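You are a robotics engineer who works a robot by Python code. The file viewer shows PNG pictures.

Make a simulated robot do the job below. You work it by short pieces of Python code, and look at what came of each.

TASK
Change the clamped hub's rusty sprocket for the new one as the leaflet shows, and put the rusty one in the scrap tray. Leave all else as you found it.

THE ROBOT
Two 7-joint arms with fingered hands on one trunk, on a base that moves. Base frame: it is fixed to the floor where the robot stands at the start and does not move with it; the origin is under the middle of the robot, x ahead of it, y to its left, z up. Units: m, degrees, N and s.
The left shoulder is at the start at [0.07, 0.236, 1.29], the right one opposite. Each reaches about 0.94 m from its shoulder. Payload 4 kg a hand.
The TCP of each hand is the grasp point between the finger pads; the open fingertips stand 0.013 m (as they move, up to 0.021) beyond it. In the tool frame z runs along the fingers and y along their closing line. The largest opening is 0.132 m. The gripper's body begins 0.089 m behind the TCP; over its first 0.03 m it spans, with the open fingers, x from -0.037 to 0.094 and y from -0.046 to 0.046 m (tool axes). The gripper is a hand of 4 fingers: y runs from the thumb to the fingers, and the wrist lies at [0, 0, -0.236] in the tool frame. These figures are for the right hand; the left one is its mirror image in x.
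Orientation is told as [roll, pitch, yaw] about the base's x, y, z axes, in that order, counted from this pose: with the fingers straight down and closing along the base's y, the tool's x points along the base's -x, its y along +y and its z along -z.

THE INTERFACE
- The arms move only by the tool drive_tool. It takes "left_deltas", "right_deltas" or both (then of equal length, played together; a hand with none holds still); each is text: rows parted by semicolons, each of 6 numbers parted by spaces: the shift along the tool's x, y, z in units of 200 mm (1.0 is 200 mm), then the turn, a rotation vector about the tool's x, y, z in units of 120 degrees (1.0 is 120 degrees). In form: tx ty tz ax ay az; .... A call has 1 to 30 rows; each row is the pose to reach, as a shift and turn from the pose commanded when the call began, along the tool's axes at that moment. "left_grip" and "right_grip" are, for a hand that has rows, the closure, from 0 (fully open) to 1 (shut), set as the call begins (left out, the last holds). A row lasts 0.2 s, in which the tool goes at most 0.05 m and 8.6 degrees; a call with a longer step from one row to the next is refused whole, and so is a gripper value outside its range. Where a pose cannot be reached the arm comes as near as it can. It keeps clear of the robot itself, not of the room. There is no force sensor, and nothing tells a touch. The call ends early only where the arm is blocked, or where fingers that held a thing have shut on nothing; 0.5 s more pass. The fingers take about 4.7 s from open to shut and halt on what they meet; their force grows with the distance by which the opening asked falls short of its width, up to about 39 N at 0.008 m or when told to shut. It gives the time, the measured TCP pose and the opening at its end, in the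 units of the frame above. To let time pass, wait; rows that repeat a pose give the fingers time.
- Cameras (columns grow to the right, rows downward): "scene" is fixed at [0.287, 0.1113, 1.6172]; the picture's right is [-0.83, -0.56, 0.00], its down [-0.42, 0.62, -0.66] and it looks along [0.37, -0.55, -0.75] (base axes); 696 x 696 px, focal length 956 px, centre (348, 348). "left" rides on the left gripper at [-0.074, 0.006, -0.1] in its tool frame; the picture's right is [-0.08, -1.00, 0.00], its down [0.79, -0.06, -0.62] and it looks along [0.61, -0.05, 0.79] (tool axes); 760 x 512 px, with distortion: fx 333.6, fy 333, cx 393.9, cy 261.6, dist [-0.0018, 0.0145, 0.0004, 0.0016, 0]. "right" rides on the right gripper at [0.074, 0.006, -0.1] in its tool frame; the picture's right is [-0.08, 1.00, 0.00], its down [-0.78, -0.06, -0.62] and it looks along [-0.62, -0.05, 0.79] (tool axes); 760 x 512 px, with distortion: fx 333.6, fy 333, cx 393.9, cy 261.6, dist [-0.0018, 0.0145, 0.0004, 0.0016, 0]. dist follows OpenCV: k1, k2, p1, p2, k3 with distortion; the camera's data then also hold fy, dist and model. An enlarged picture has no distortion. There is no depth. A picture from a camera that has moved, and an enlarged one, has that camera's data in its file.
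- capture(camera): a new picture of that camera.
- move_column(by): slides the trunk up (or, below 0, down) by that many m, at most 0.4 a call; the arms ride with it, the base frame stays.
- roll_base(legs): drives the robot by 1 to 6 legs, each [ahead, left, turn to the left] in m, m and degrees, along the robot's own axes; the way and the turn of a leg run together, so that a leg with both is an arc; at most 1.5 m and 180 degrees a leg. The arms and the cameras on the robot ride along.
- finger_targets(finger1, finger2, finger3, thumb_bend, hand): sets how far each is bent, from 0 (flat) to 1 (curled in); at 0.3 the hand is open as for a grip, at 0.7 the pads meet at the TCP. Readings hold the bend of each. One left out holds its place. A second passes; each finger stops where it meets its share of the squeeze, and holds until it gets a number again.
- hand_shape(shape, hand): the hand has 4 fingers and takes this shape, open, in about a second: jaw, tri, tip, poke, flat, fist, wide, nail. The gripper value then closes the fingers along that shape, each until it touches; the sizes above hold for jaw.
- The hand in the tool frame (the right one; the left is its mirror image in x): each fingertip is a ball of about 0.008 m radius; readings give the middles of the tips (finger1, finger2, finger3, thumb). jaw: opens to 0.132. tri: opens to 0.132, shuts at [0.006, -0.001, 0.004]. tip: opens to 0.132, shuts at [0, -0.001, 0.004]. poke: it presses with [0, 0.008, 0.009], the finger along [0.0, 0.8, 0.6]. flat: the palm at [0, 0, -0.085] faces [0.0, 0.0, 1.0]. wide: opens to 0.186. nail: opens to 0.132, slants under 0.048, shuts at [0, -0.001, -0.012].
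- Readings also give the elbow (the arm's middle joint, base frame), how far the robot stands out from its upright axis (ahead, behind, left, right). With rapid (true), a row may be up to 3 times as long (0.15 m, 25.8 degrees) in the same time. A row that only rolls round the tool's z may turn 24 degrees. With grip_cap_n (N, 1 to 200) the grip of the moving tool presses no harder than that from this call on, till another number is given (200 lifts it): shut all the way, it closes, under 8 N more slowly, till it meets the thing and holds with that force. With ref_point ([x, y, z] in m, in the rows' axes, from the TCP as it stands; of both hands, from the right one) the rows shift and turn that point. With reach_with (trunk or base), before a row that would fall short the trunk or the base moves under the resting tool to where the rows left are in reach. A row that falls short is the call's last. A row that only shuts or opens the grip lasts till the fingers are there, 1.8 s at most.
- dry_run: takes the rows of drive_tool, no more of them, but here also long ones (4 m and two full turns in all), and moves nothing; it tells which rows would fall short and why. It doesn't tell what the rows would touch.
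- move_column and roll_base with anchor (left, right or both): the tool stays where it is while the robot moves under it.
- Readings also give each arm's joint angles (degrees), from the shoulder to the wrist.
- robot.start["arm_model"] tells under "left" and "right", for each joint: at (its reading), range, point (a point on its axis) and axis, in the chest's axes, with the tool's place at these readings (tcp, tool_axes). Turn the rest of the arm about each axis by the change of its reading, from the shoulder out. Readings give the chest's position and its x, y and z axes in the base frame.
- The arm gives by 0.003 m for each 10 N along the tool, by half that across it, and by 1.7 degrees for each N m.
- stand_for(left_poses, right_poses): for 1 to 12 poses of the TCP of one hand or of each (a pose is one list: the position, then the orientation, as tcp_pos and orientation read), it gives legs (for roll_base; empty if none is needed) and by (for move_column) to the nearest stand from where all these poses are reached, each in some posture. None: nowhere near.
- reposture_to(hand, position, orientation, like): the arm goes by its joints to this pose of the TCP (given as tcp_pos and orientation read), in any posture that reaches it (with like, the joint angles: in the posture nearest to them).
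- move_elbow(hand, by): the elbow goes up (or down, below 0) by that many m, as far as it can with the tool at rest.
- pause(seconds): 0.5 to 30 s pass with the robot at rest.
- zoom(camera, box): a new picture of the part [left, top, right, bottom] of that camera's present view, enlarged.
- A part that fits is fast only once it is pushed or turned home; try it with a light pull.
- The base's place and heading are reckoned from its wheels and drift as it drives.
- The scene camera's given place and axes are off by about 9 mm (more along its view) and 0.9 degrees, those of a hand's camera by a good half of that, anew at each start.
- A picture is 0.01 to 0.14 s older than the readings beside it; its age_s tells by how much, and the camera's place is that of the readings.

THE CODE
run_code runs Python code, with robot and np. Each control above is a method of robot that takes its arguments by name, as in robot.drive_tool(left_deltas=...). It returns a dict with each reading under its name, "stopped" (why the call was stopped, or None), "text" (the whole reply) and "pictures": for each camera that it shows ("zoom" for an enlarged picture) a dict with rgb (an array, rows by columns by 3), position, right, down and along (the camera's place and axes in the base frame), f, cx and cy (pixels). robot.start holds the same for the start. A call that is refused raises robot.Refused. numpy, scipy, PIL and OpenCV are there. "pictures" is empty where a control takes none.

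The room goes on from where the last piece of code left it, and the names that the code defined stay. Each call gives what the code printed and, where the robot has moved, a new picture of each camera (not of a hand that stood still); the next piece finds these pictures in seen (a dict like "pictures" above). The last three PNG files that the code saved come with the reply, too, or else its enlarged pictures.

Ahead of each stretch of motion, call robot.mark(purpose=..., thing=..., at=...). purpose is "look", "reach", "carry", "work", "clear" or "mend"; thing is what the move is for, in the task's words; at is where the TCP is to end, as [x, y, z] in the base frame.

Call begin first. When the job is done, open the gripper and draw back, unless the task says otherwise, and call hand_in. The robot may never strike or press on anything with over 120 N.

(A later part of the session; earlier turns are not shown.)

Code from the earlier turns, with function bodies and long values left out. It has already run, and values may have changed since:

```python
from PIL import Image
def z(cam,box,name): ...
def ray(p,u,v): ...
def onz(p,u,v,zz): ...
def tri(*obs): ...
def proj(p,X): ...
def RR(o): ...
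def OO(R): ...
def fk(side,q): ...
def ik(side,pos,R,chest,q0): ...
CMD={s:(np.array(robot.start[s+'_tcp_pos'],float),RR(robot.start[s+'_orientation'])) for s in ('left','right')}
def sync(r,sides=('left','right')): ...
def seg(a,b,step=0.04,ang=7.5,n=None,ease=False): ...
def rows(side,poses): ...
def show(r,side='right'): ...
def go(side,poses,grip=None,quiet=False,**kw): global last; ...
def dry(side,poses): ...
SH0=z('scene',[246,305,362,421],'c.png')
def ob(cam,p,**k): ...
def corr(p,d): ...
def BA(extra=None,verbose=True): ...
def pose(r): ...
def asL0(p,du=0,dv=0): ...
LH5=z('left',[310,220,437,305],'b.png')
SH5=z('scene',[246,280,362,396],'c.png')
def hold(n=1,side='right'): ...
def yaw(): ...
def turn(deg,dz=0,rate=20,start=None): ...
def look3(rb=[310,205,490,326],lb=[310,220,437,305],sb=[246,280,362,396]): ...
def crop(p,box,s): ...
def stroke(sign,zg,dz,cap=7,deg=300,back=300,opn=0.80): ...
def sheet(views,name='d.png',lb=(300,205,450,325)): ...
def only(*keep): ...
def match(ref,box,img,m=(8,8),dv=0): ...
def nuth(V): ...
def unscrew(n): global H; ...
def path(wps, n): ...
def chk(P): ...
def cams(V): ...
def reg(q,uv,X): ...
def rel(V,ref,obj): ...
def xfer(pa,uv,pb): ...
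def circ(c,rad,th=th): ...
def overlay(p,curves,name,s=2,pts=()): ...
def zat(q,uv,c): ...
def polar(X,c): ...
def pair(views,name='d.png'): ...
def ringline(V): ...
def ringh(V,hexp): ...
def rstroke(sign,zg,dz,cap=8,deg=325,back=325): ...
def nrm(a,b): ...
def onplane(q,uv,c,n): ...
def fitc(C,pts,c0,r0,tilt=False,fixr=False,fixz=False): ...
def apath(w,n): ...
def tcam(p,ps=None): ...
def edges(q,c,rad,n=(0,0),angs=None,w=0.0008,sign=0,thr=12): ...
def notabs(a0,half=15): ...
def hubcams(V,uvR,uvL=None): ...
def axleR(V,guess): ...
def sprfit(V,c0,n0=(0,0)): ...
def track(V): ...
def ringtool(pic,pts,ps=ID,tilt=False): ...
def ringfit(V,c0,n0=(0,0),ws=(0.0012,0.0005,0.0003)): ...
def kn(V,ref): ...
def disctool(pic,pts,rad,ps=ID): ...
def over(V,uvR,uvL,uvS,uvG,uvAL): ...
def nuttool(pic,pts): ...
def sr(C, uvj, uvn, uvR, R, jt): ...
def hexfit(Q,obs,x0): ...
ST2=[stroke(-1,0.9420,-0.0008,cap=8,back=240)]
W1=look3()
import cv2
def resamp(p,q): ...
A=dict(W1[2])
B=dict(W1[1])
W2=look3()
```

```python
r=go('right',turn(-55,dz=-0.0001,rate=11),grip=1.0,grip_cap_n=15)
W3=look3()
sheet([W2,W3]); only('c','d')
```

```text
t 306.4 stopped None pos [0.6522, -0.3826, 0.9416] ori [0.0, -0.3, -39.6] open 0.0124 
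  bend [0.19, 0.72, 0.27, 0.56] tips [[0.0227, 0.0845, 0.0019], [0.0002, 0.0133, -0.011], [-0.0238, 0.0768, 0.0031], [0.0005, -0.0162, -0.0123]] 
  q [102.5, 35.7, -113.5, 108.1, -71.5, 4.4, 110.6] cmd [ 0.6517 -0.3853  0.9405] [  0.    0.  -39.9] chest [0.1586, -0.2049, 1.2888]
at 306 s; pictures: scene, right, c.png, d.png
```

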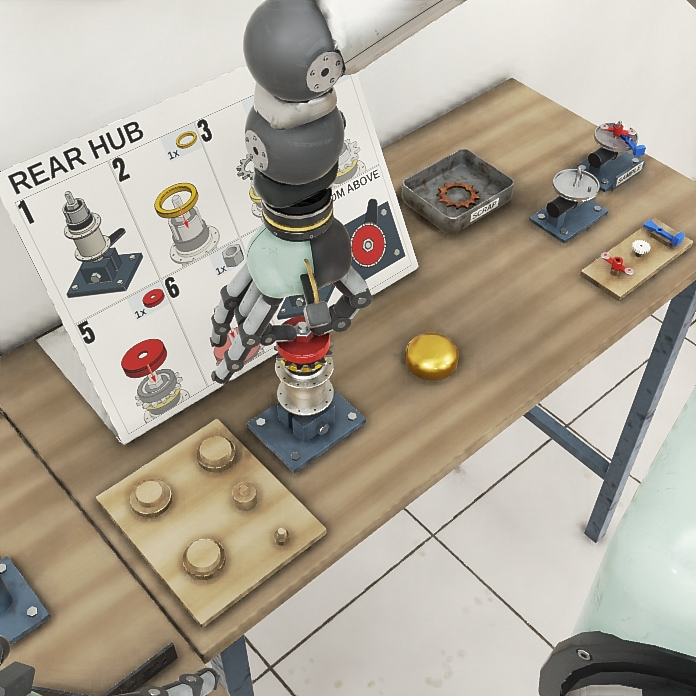

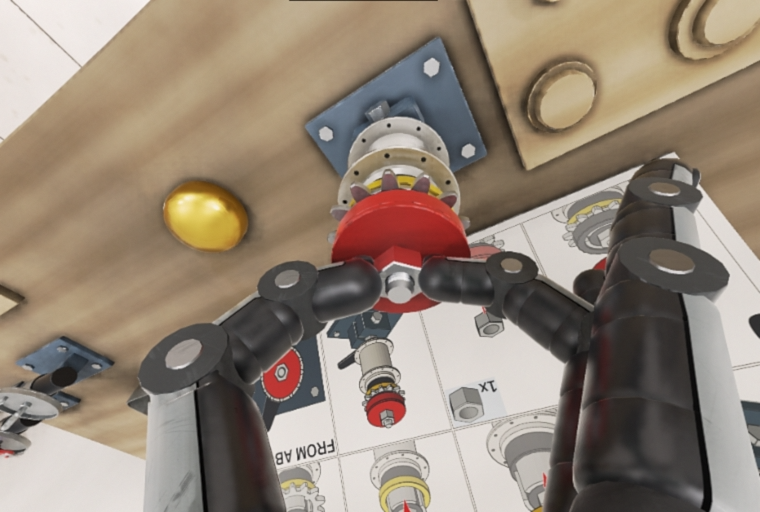

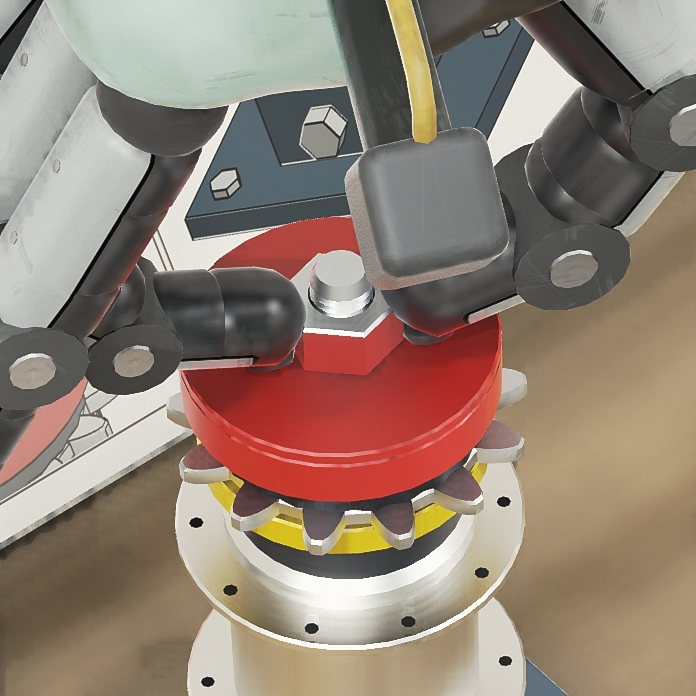

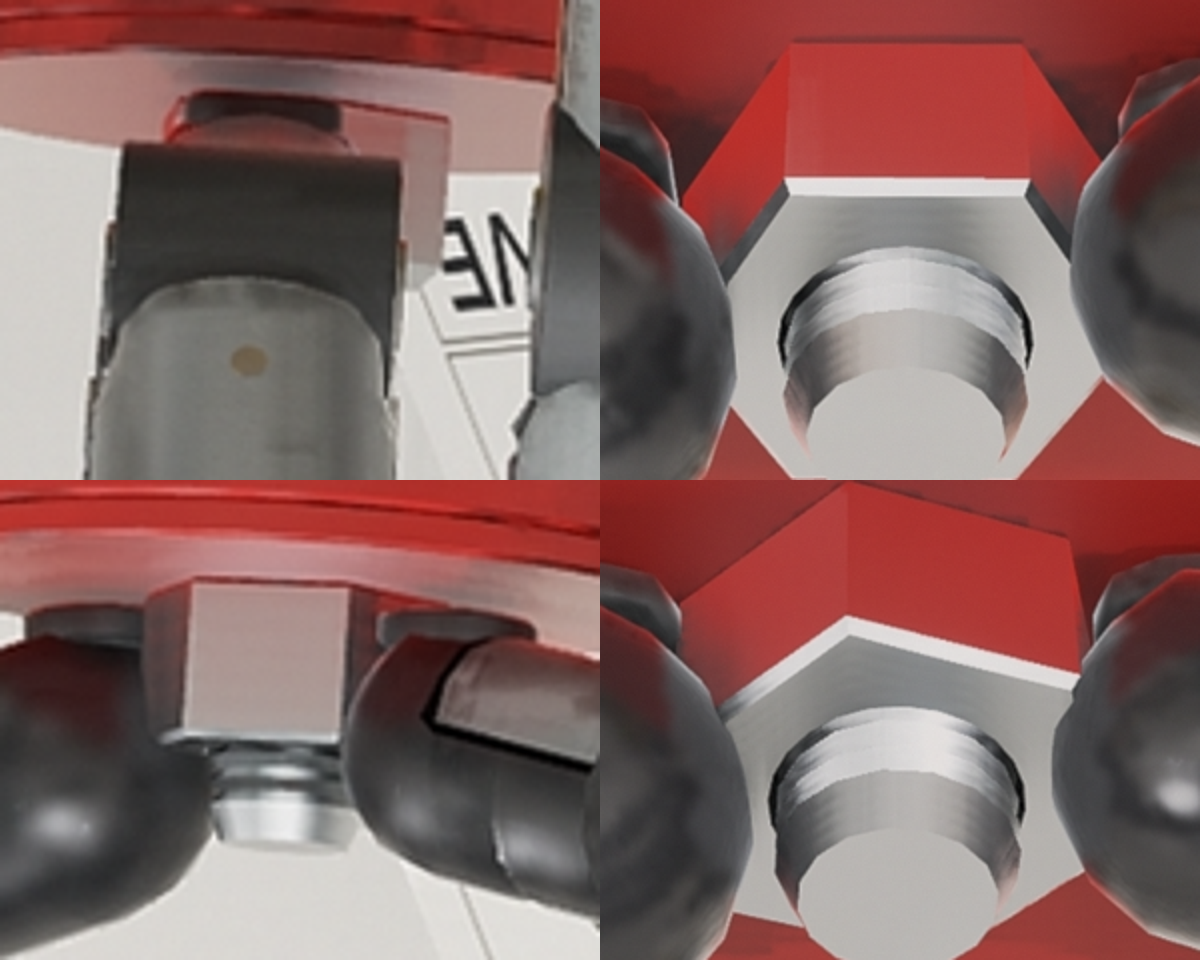

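```python
r=go('right',turn(-22,dz=-0.0001,rate=7.5))
W4=look3()
sheet([W3,W4]); only('c','d')
for V in [ST2[0][1],W1,W3,W4]:
    print(match(SH5['rgb'],(270,440,410,505),V[2]['rgb']), match(W1[2]['rgb'],(230,505,490,560),V[2]['rgb']))
```

```text
t 307.4 stopped None pos [0.6515, -0.381, 0.941] ori [0.3, 0.1, -61.5] open 0.0123 
  bend [0.19, 0.72, 0.27, 0.55] tips [[0.0227, 0.0845, 0.0019], [0.0001, 0.0144, -0.0103], [-0.0238, 0.0768, 0.0031], [-0.0001, -0.0171, -0.0125]] 
  q [104.1, 35.3, -115.5, 108.5, -69.7, 5.3, 133.0] cmd [ 0.6517 -0.3853  0.9404] [  0.    0.  -61.9] chest [0.1583, -0.2044, 1.2884]
(np.float64(-3.4504134356975555), np.float64(-2.0109425457194448), np.float32(0.9173169)) (np.float64(0.005338288843631744), np.float64(0.007906393148005009), np.float32(0.9967827))
(np.float64(-3.4710037112236023), np.float64(-1.992828177753836), np.float32(0.90778637)) (np.float64(0.0008780829375609756), np.float64(0.004631502088159323), np.float32(1.0))
(np.float64(-3.8806649893522263), np.float64(-1.8514777272939682), np.float32(0.9101853)) (np.float64(-0.007606435101479292), np.float64(0.010692627169191837), np.float32(0.9948025))
(np.float64(-3.9343719482421875), np.float64(-1.8146488815546036), np.float32(0.90087074)) (np.float64(0.0008120679995045066), np.float64(0.008851832710206509), np.float32(0.99662095))
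at 307 s; pictures: scene, right, c.png, d.png
```

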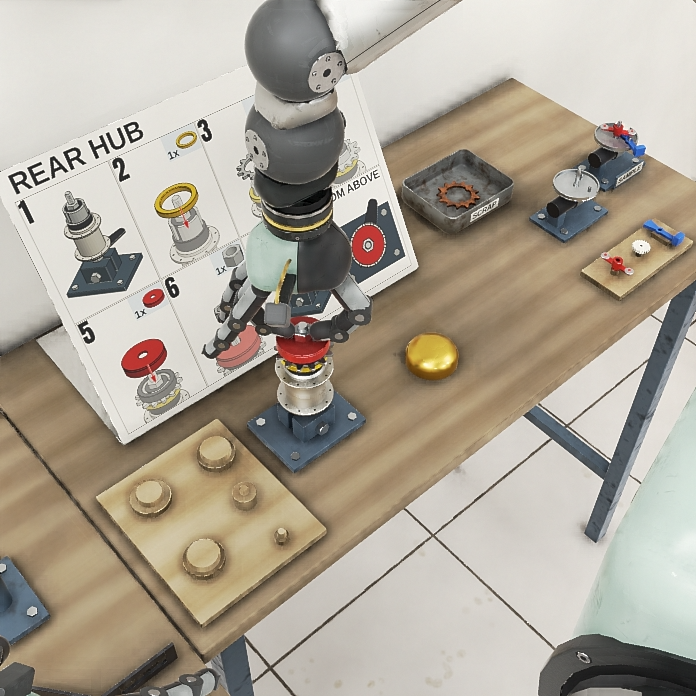

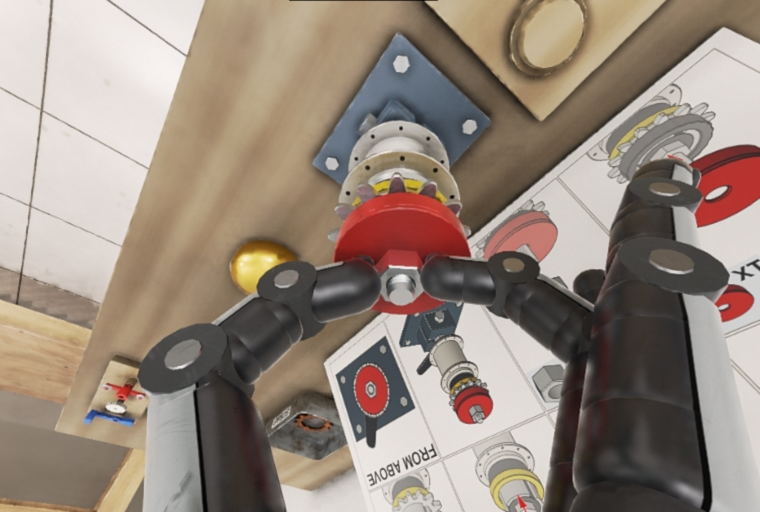

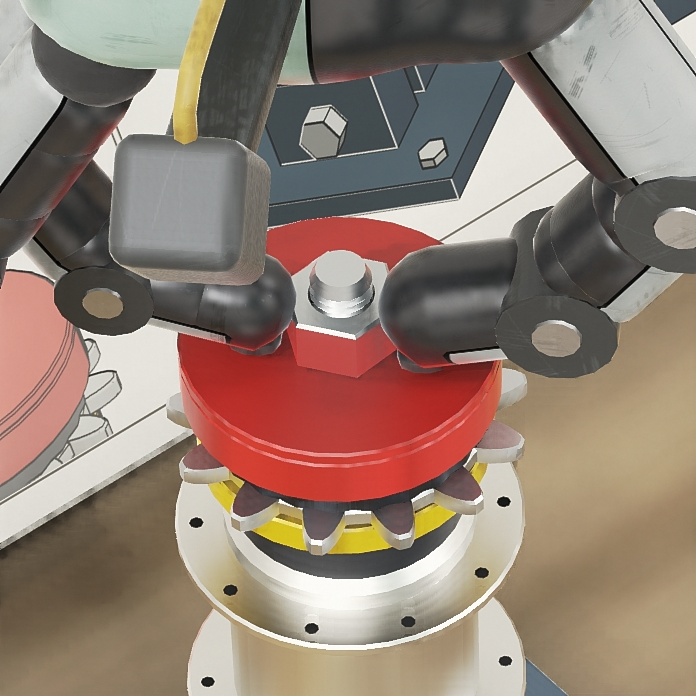

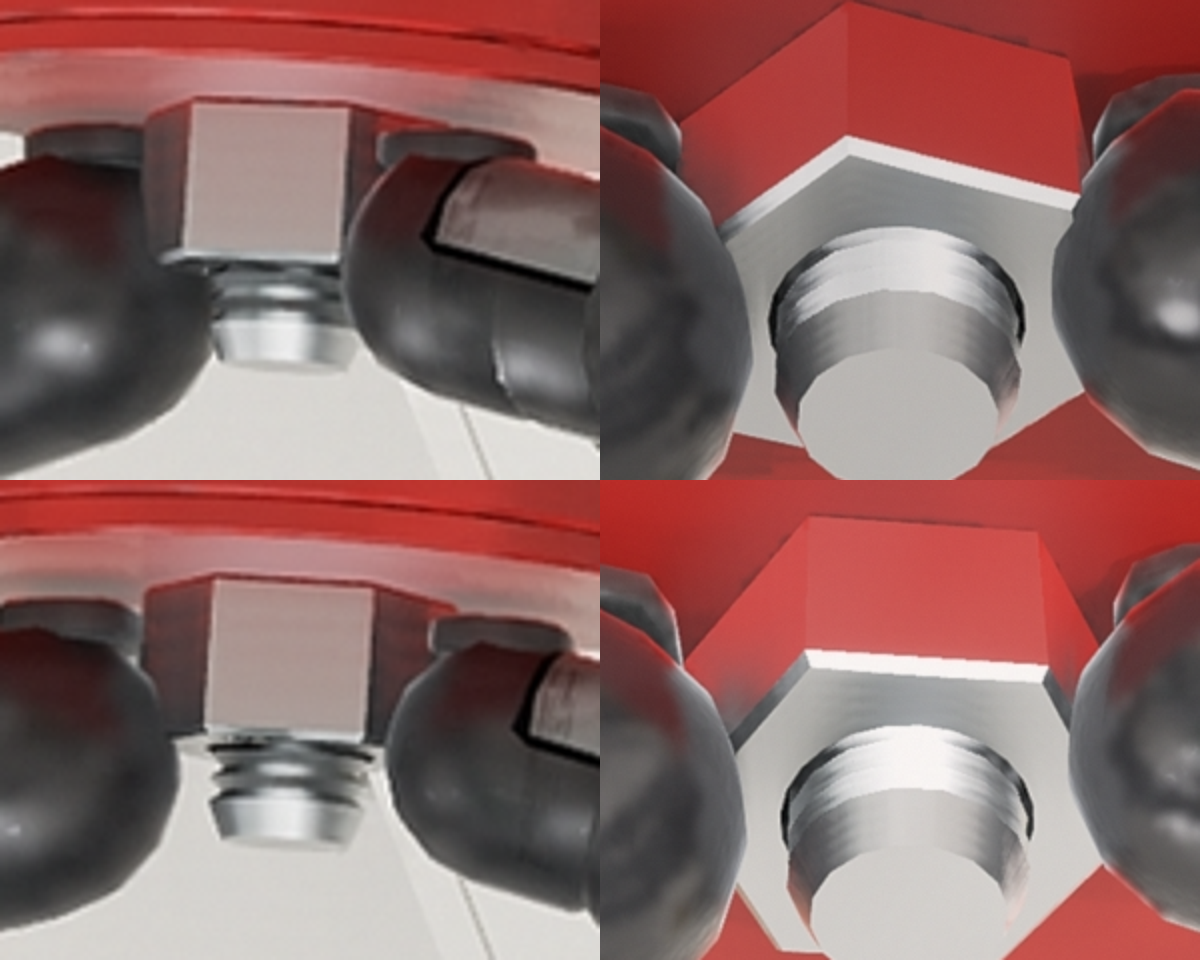

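```python
p,R=CMD['right']
r=go('right',[(p+np.array([0,0,0.0015]),R),(p+np.array([0,0,0.003]),R)])
W5=look3()
sheet([W4,W5]); only('c','d')
print(match(W4[2]['rgb'],(300,315,375,350),W5[2]['rgb']), match(W4[2]['rgb'],(270,440,410,505),W5[2]['rgb']))
```

```text
t 308.3 stopped None pos [0.652, -0.3811, 0.9425] ori [0.0, 0.1, -61.5] open 0.0114 
  bend [0.19, 0.71, 0.27, 0.56] tips [[0.0227, 0.0845, 0.0019], [0.0007, 0.0143, -0.0103], [-0.0238, 0.0768, 0.0031], [0.0003, -0.0158, -0.0123]] 
  q [104.2, 35.3, -115.4, 108.6, -70.0, 5.6, 133.1] cmd [ 0.6517 -0.3853  0.9434] [  0.    0.  -61.9] chest [0.1591, -0.2043, 1.2888]
(np.float64(0.020177705213427544), np.float64(-0.01983945444226265), np.float32(0.99415165)) (np.float64(0.008426935411989689), np.float64(0.011965303681790829), np.float32(0.998833))
at 308 s; pictures: scene, c.png, d.png
```

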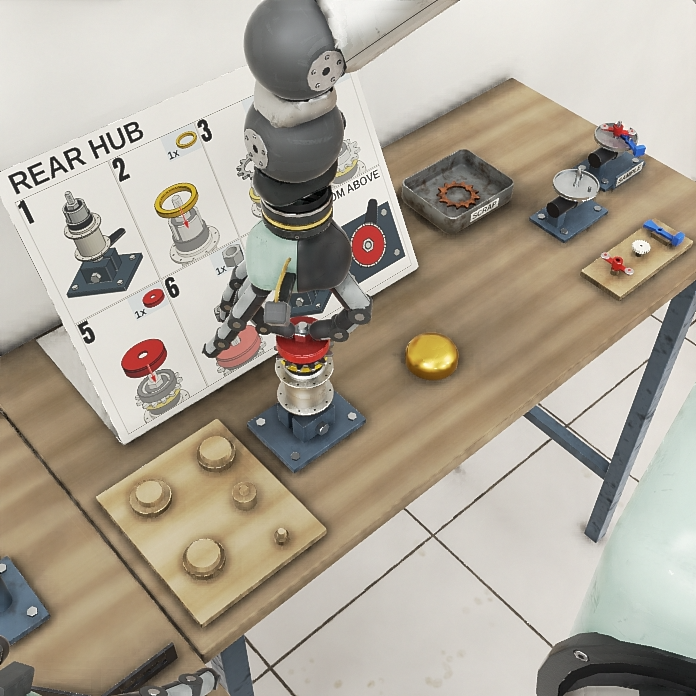

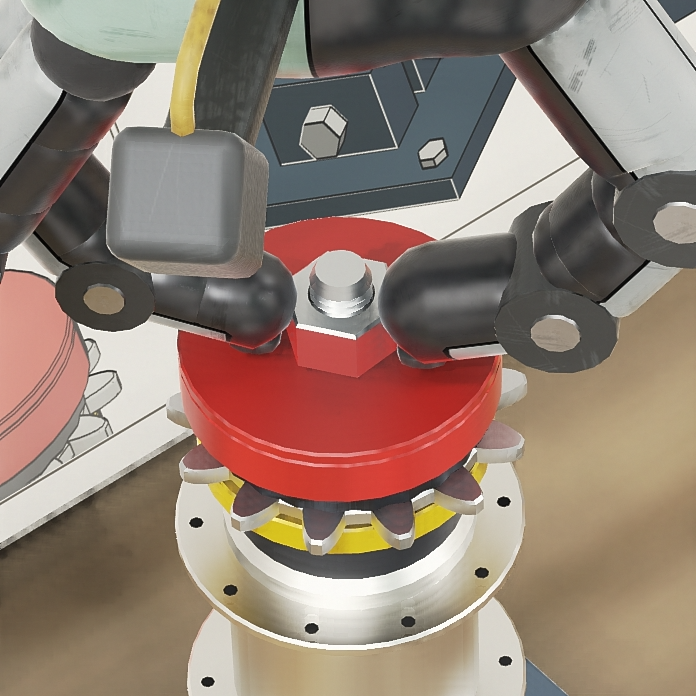

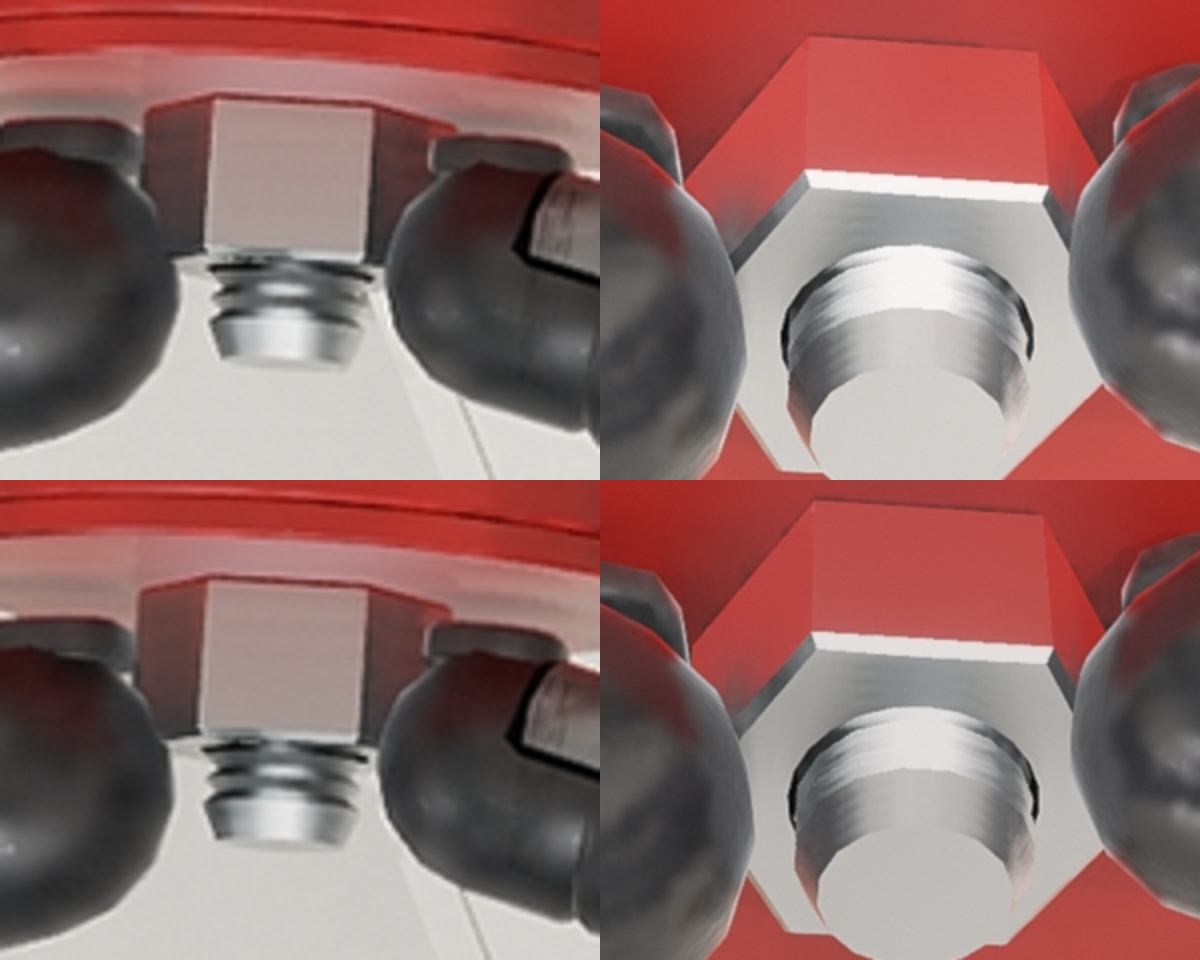

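```python
robot.mark(purpose='clear',thing='hub nut',at=[0.54,-0.43,1.08])
r=go('right',hold(1),grip=0.8,grip_cap_n=20)
if not r['stopped'] and r['right_opening']>0.022:
    y0=yaw()
    P=apath([(0,0.6517,-0.3853,0.9434,y0),(0.2,0.6517,-0.3853,0.965,y0),(0.4,0.648,-0.387,1.0,y0),(0.7,0.605,-0.404,1.055,y0),(1,0.54,-0.43,1.08,y0)],12)
    print(np.round([a for a,b in P],4))
    r=go('right',P,grip=0.0)
F1=z('scene',[230,280,390,480],'a.png')
F2=z('left',[310,220,437,305],'b.png')
F3=z('scene',[395,130,525,260],'c.png')
only('a','b','c')
```

```text
t 310.0 stopped None pos [0.6514, -0.3851, 0.9431] ori [-0.1, -0.1, -61.7] open 0.027 
  bend [0.04, 0.67, 0.02, 0.51] tips [[0.0229, 0.0991, -0.0091], [0.0003, 0.0209, -0.0105], [-0.022, 0.1017, -0.0118], [0.0, -0.0232, -0.0123]] 
  q [104.4, 35.5, -115.4, 108.6, -70.3, 5.6, 133.1] cmd [ 0.6517 -0.3853  0.9434] [  0.    0.  -61.9] chest [0.1584, -0.2058, 1.2886]
[[ 0.6517 -0.3853  0.9509]
 [ 0.6517 -0.3853  0.9607]
 [ 0.6514 -0.3854  0.9725]
 [ 0.6499 -0.3861  0.9876]
 [ 0.6473 -0.3873  1.003 ]
 [ 0.6393 -0.3905  1.0197]
 [ 0.6261 -0.3957  1.0365]
 [ 0.6109 -0.4017  1.0507]
 [ 0.596  -0.4076  1.0606]
 [ 0.5791 -0.4143  1.069 ]
 [ 0.5604 -0.4218  1.0758]
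 [ 0.54   -0.43    1.08  ]]
t 313.0 stopped None pos [0.5394, -0.4303, 1.0788] ori [0.0, 0.0, -61.7] open 0.1316 
  bend [0.07, 0.3, 0.02, 0.29] tips [[0.0229, 0.0958, -0.0058], [0.0001, 0.0745, 0.0051], [-0.022, 0.1017, -0.0118], [-0.0007, -0.0762, 0.0045]] 
  q [132.9, 49.5, -118.8, 136.3, -74.2, 22.0, 144.6] cmd [ 0.54 -0.43  1.08] [  0.    0.  -61.9] chest [0.1584, -0.2053, 1.2888]
at 313 s; pictures: scene, right, a.png, b.png, c.png
```

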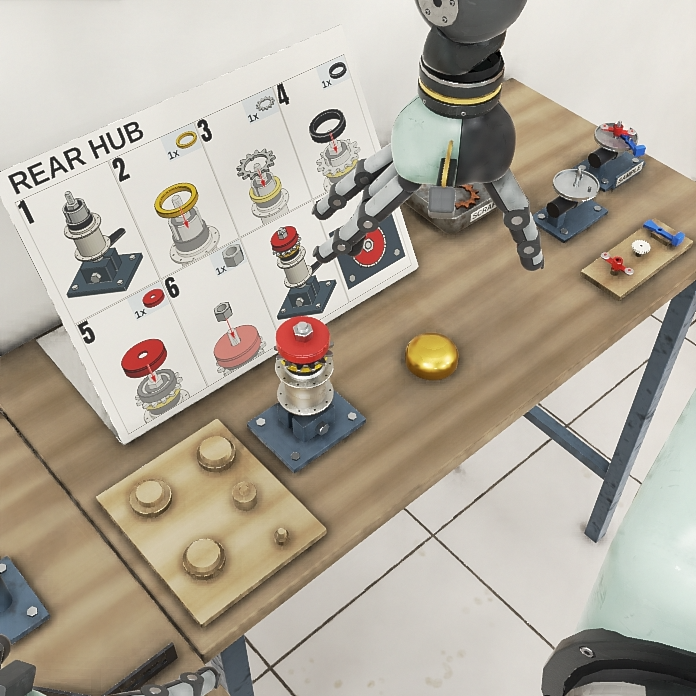

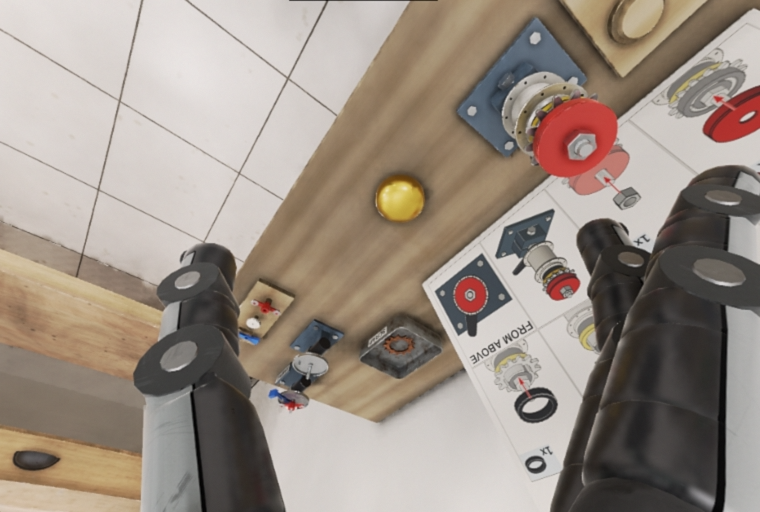

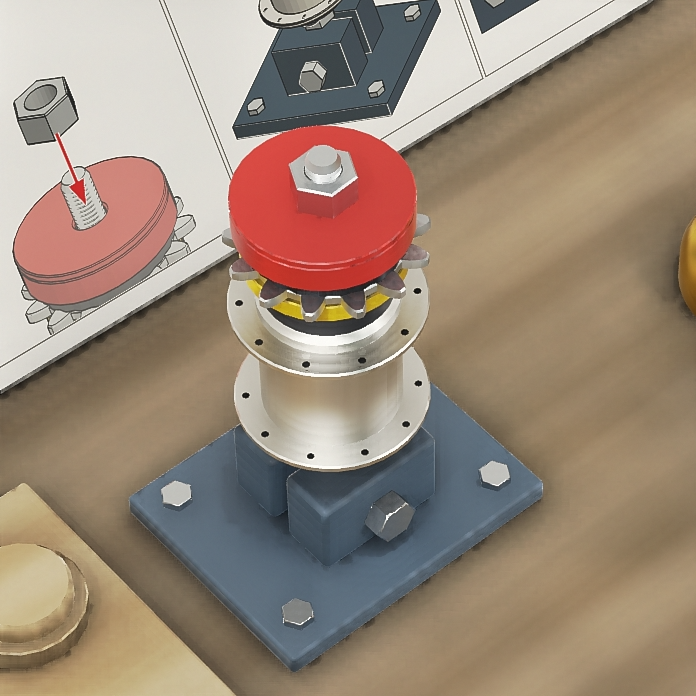

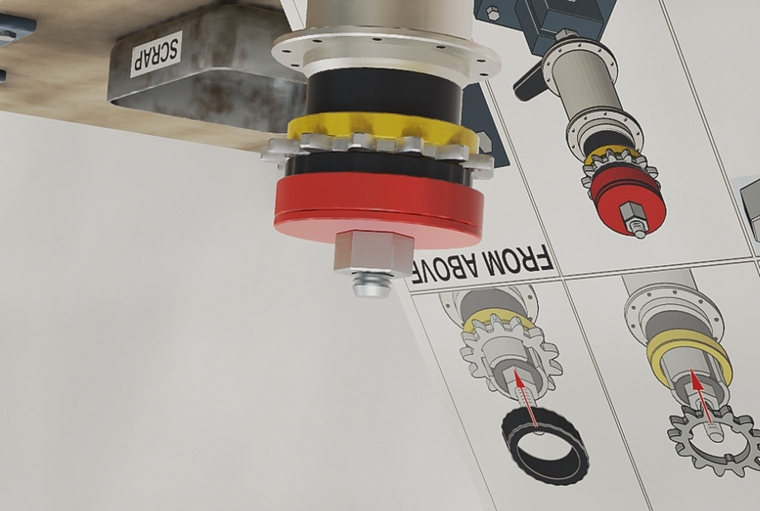

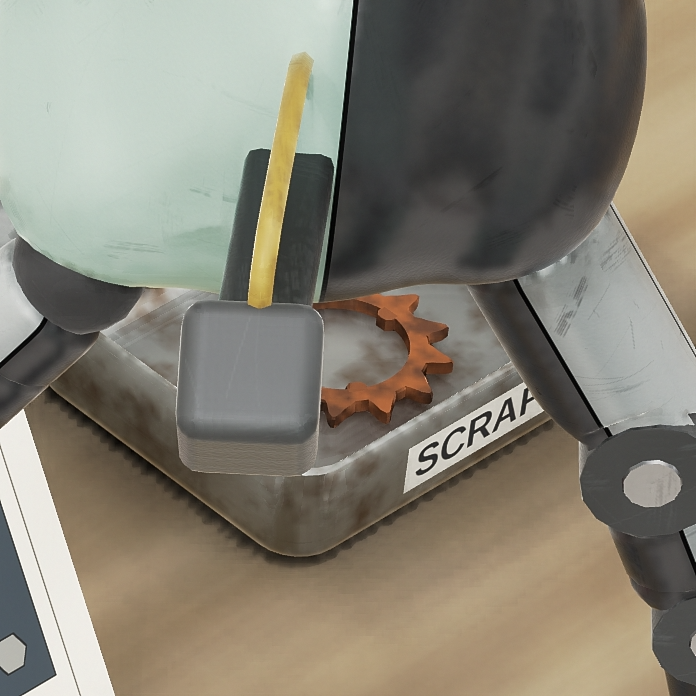

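```python
S0=robot.start['pictures']['scene']['rgb']; S1=robot.capture(camera='scene')['pictures']['scene']['rgb']
Image.fromarray(np.hstack([S0,S1])).save('a.png')
F4=z('scene',[246,280,362,396],'c.png')
A=dict(F4);A['rgb']=resamp(SH0,F4)
Image.fromarray(np.vstack([np.hstack([crop(A,(265,240,415,390),4),crop(F4,(265,240,415,390),4)]),np.hstack([crop(LH5,(230,20,530,320),2),crop(F2,(230,20,530,320),2)])])).save('d.png')
print('nut shift px',match(A['rgb'],(315,300,365,325),F4['rgb']),'axle',match(A['rgb'],(315,262,365,298),F4['rgb']))
only('a','d')
```

```text
nut shift px (np.float64(0.03962672874331474), np.float64(0.060001518577337265), np.float32(0.9741551)) axle (np.float64(-0.03044416569173336), np.float64(-0.04484673961997032), np.float32(0.96784616))
at 313 s; pictures: a.png, d.png
```

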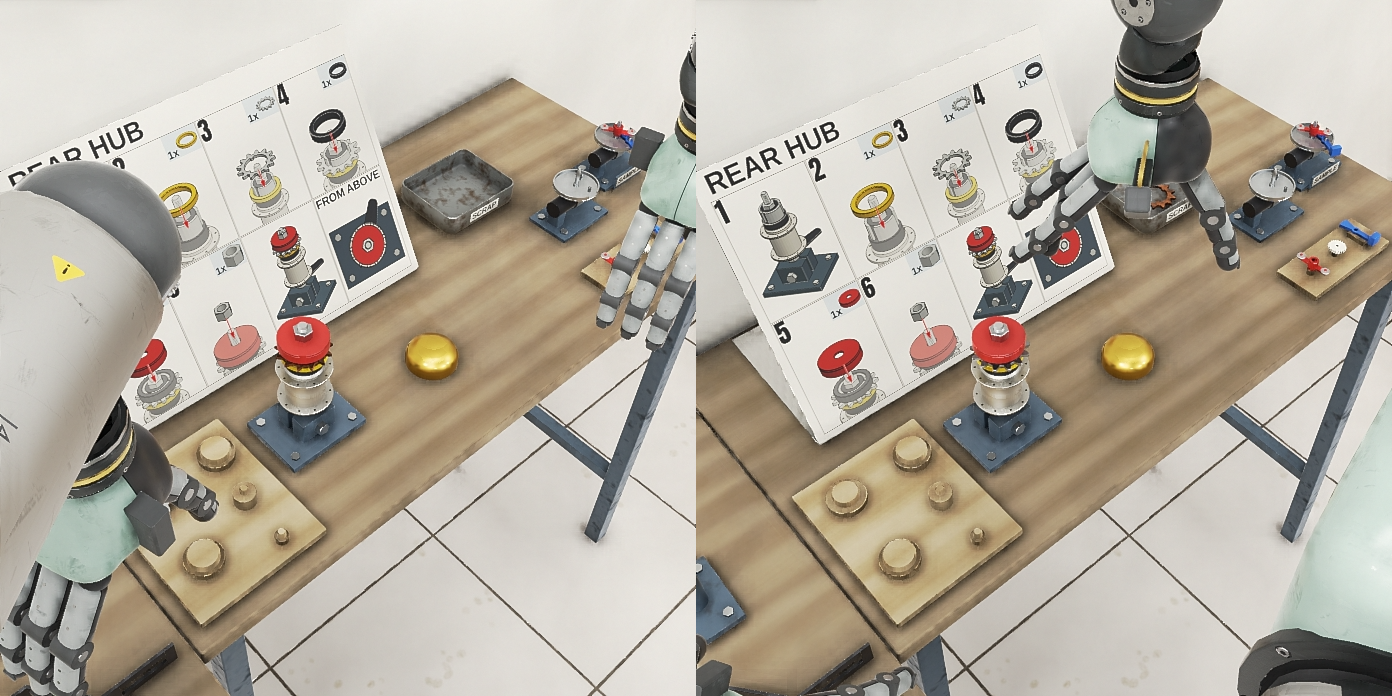

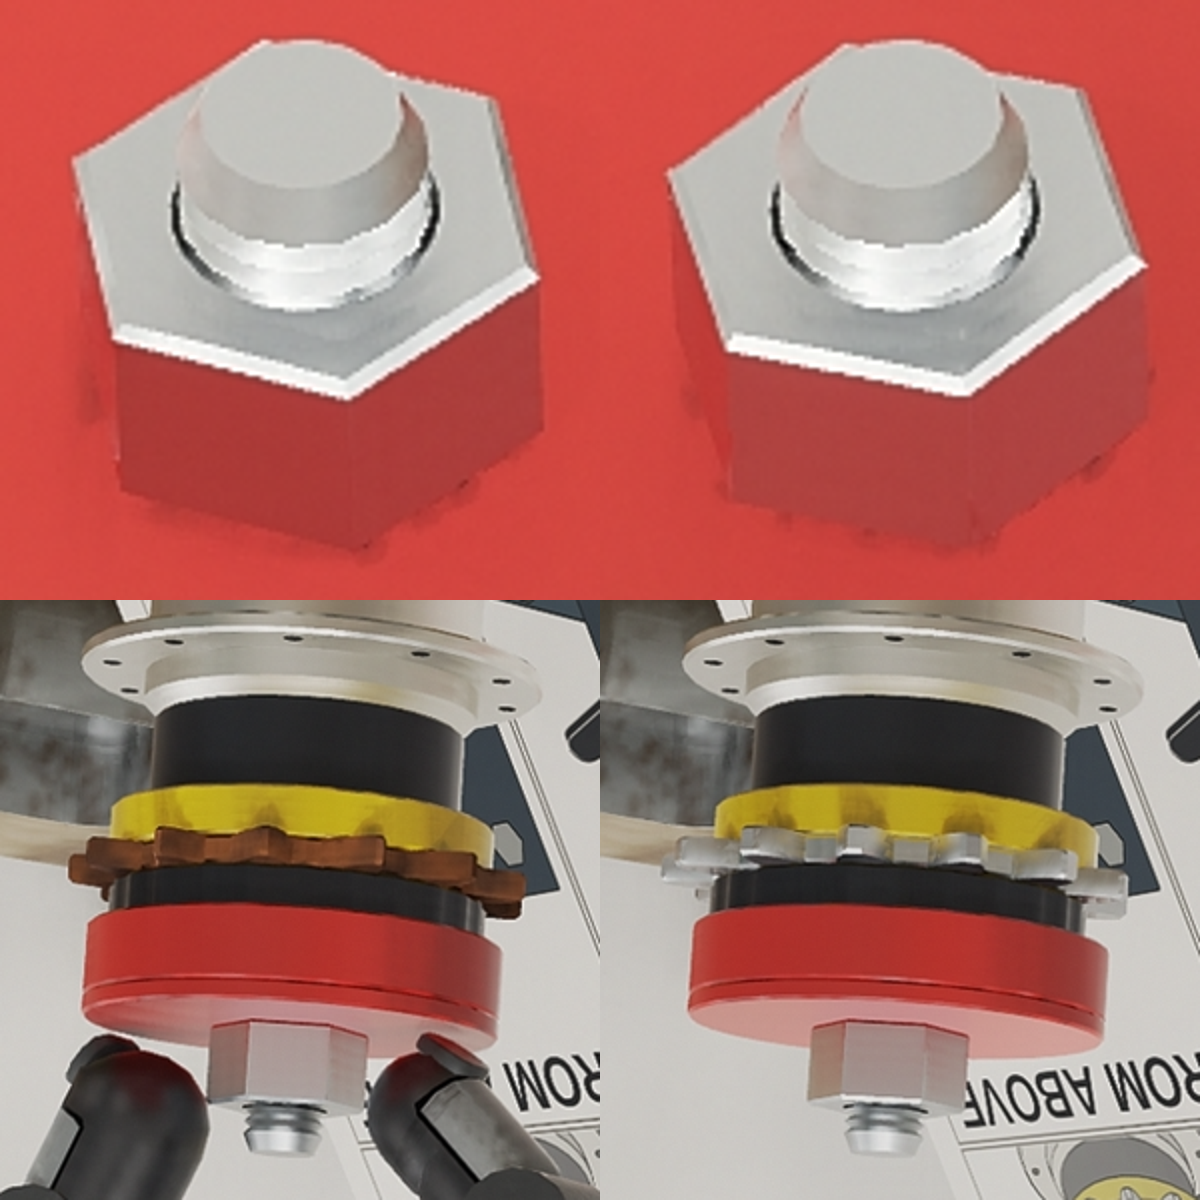

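Request:
hand_in()

```text
Handed in.
```

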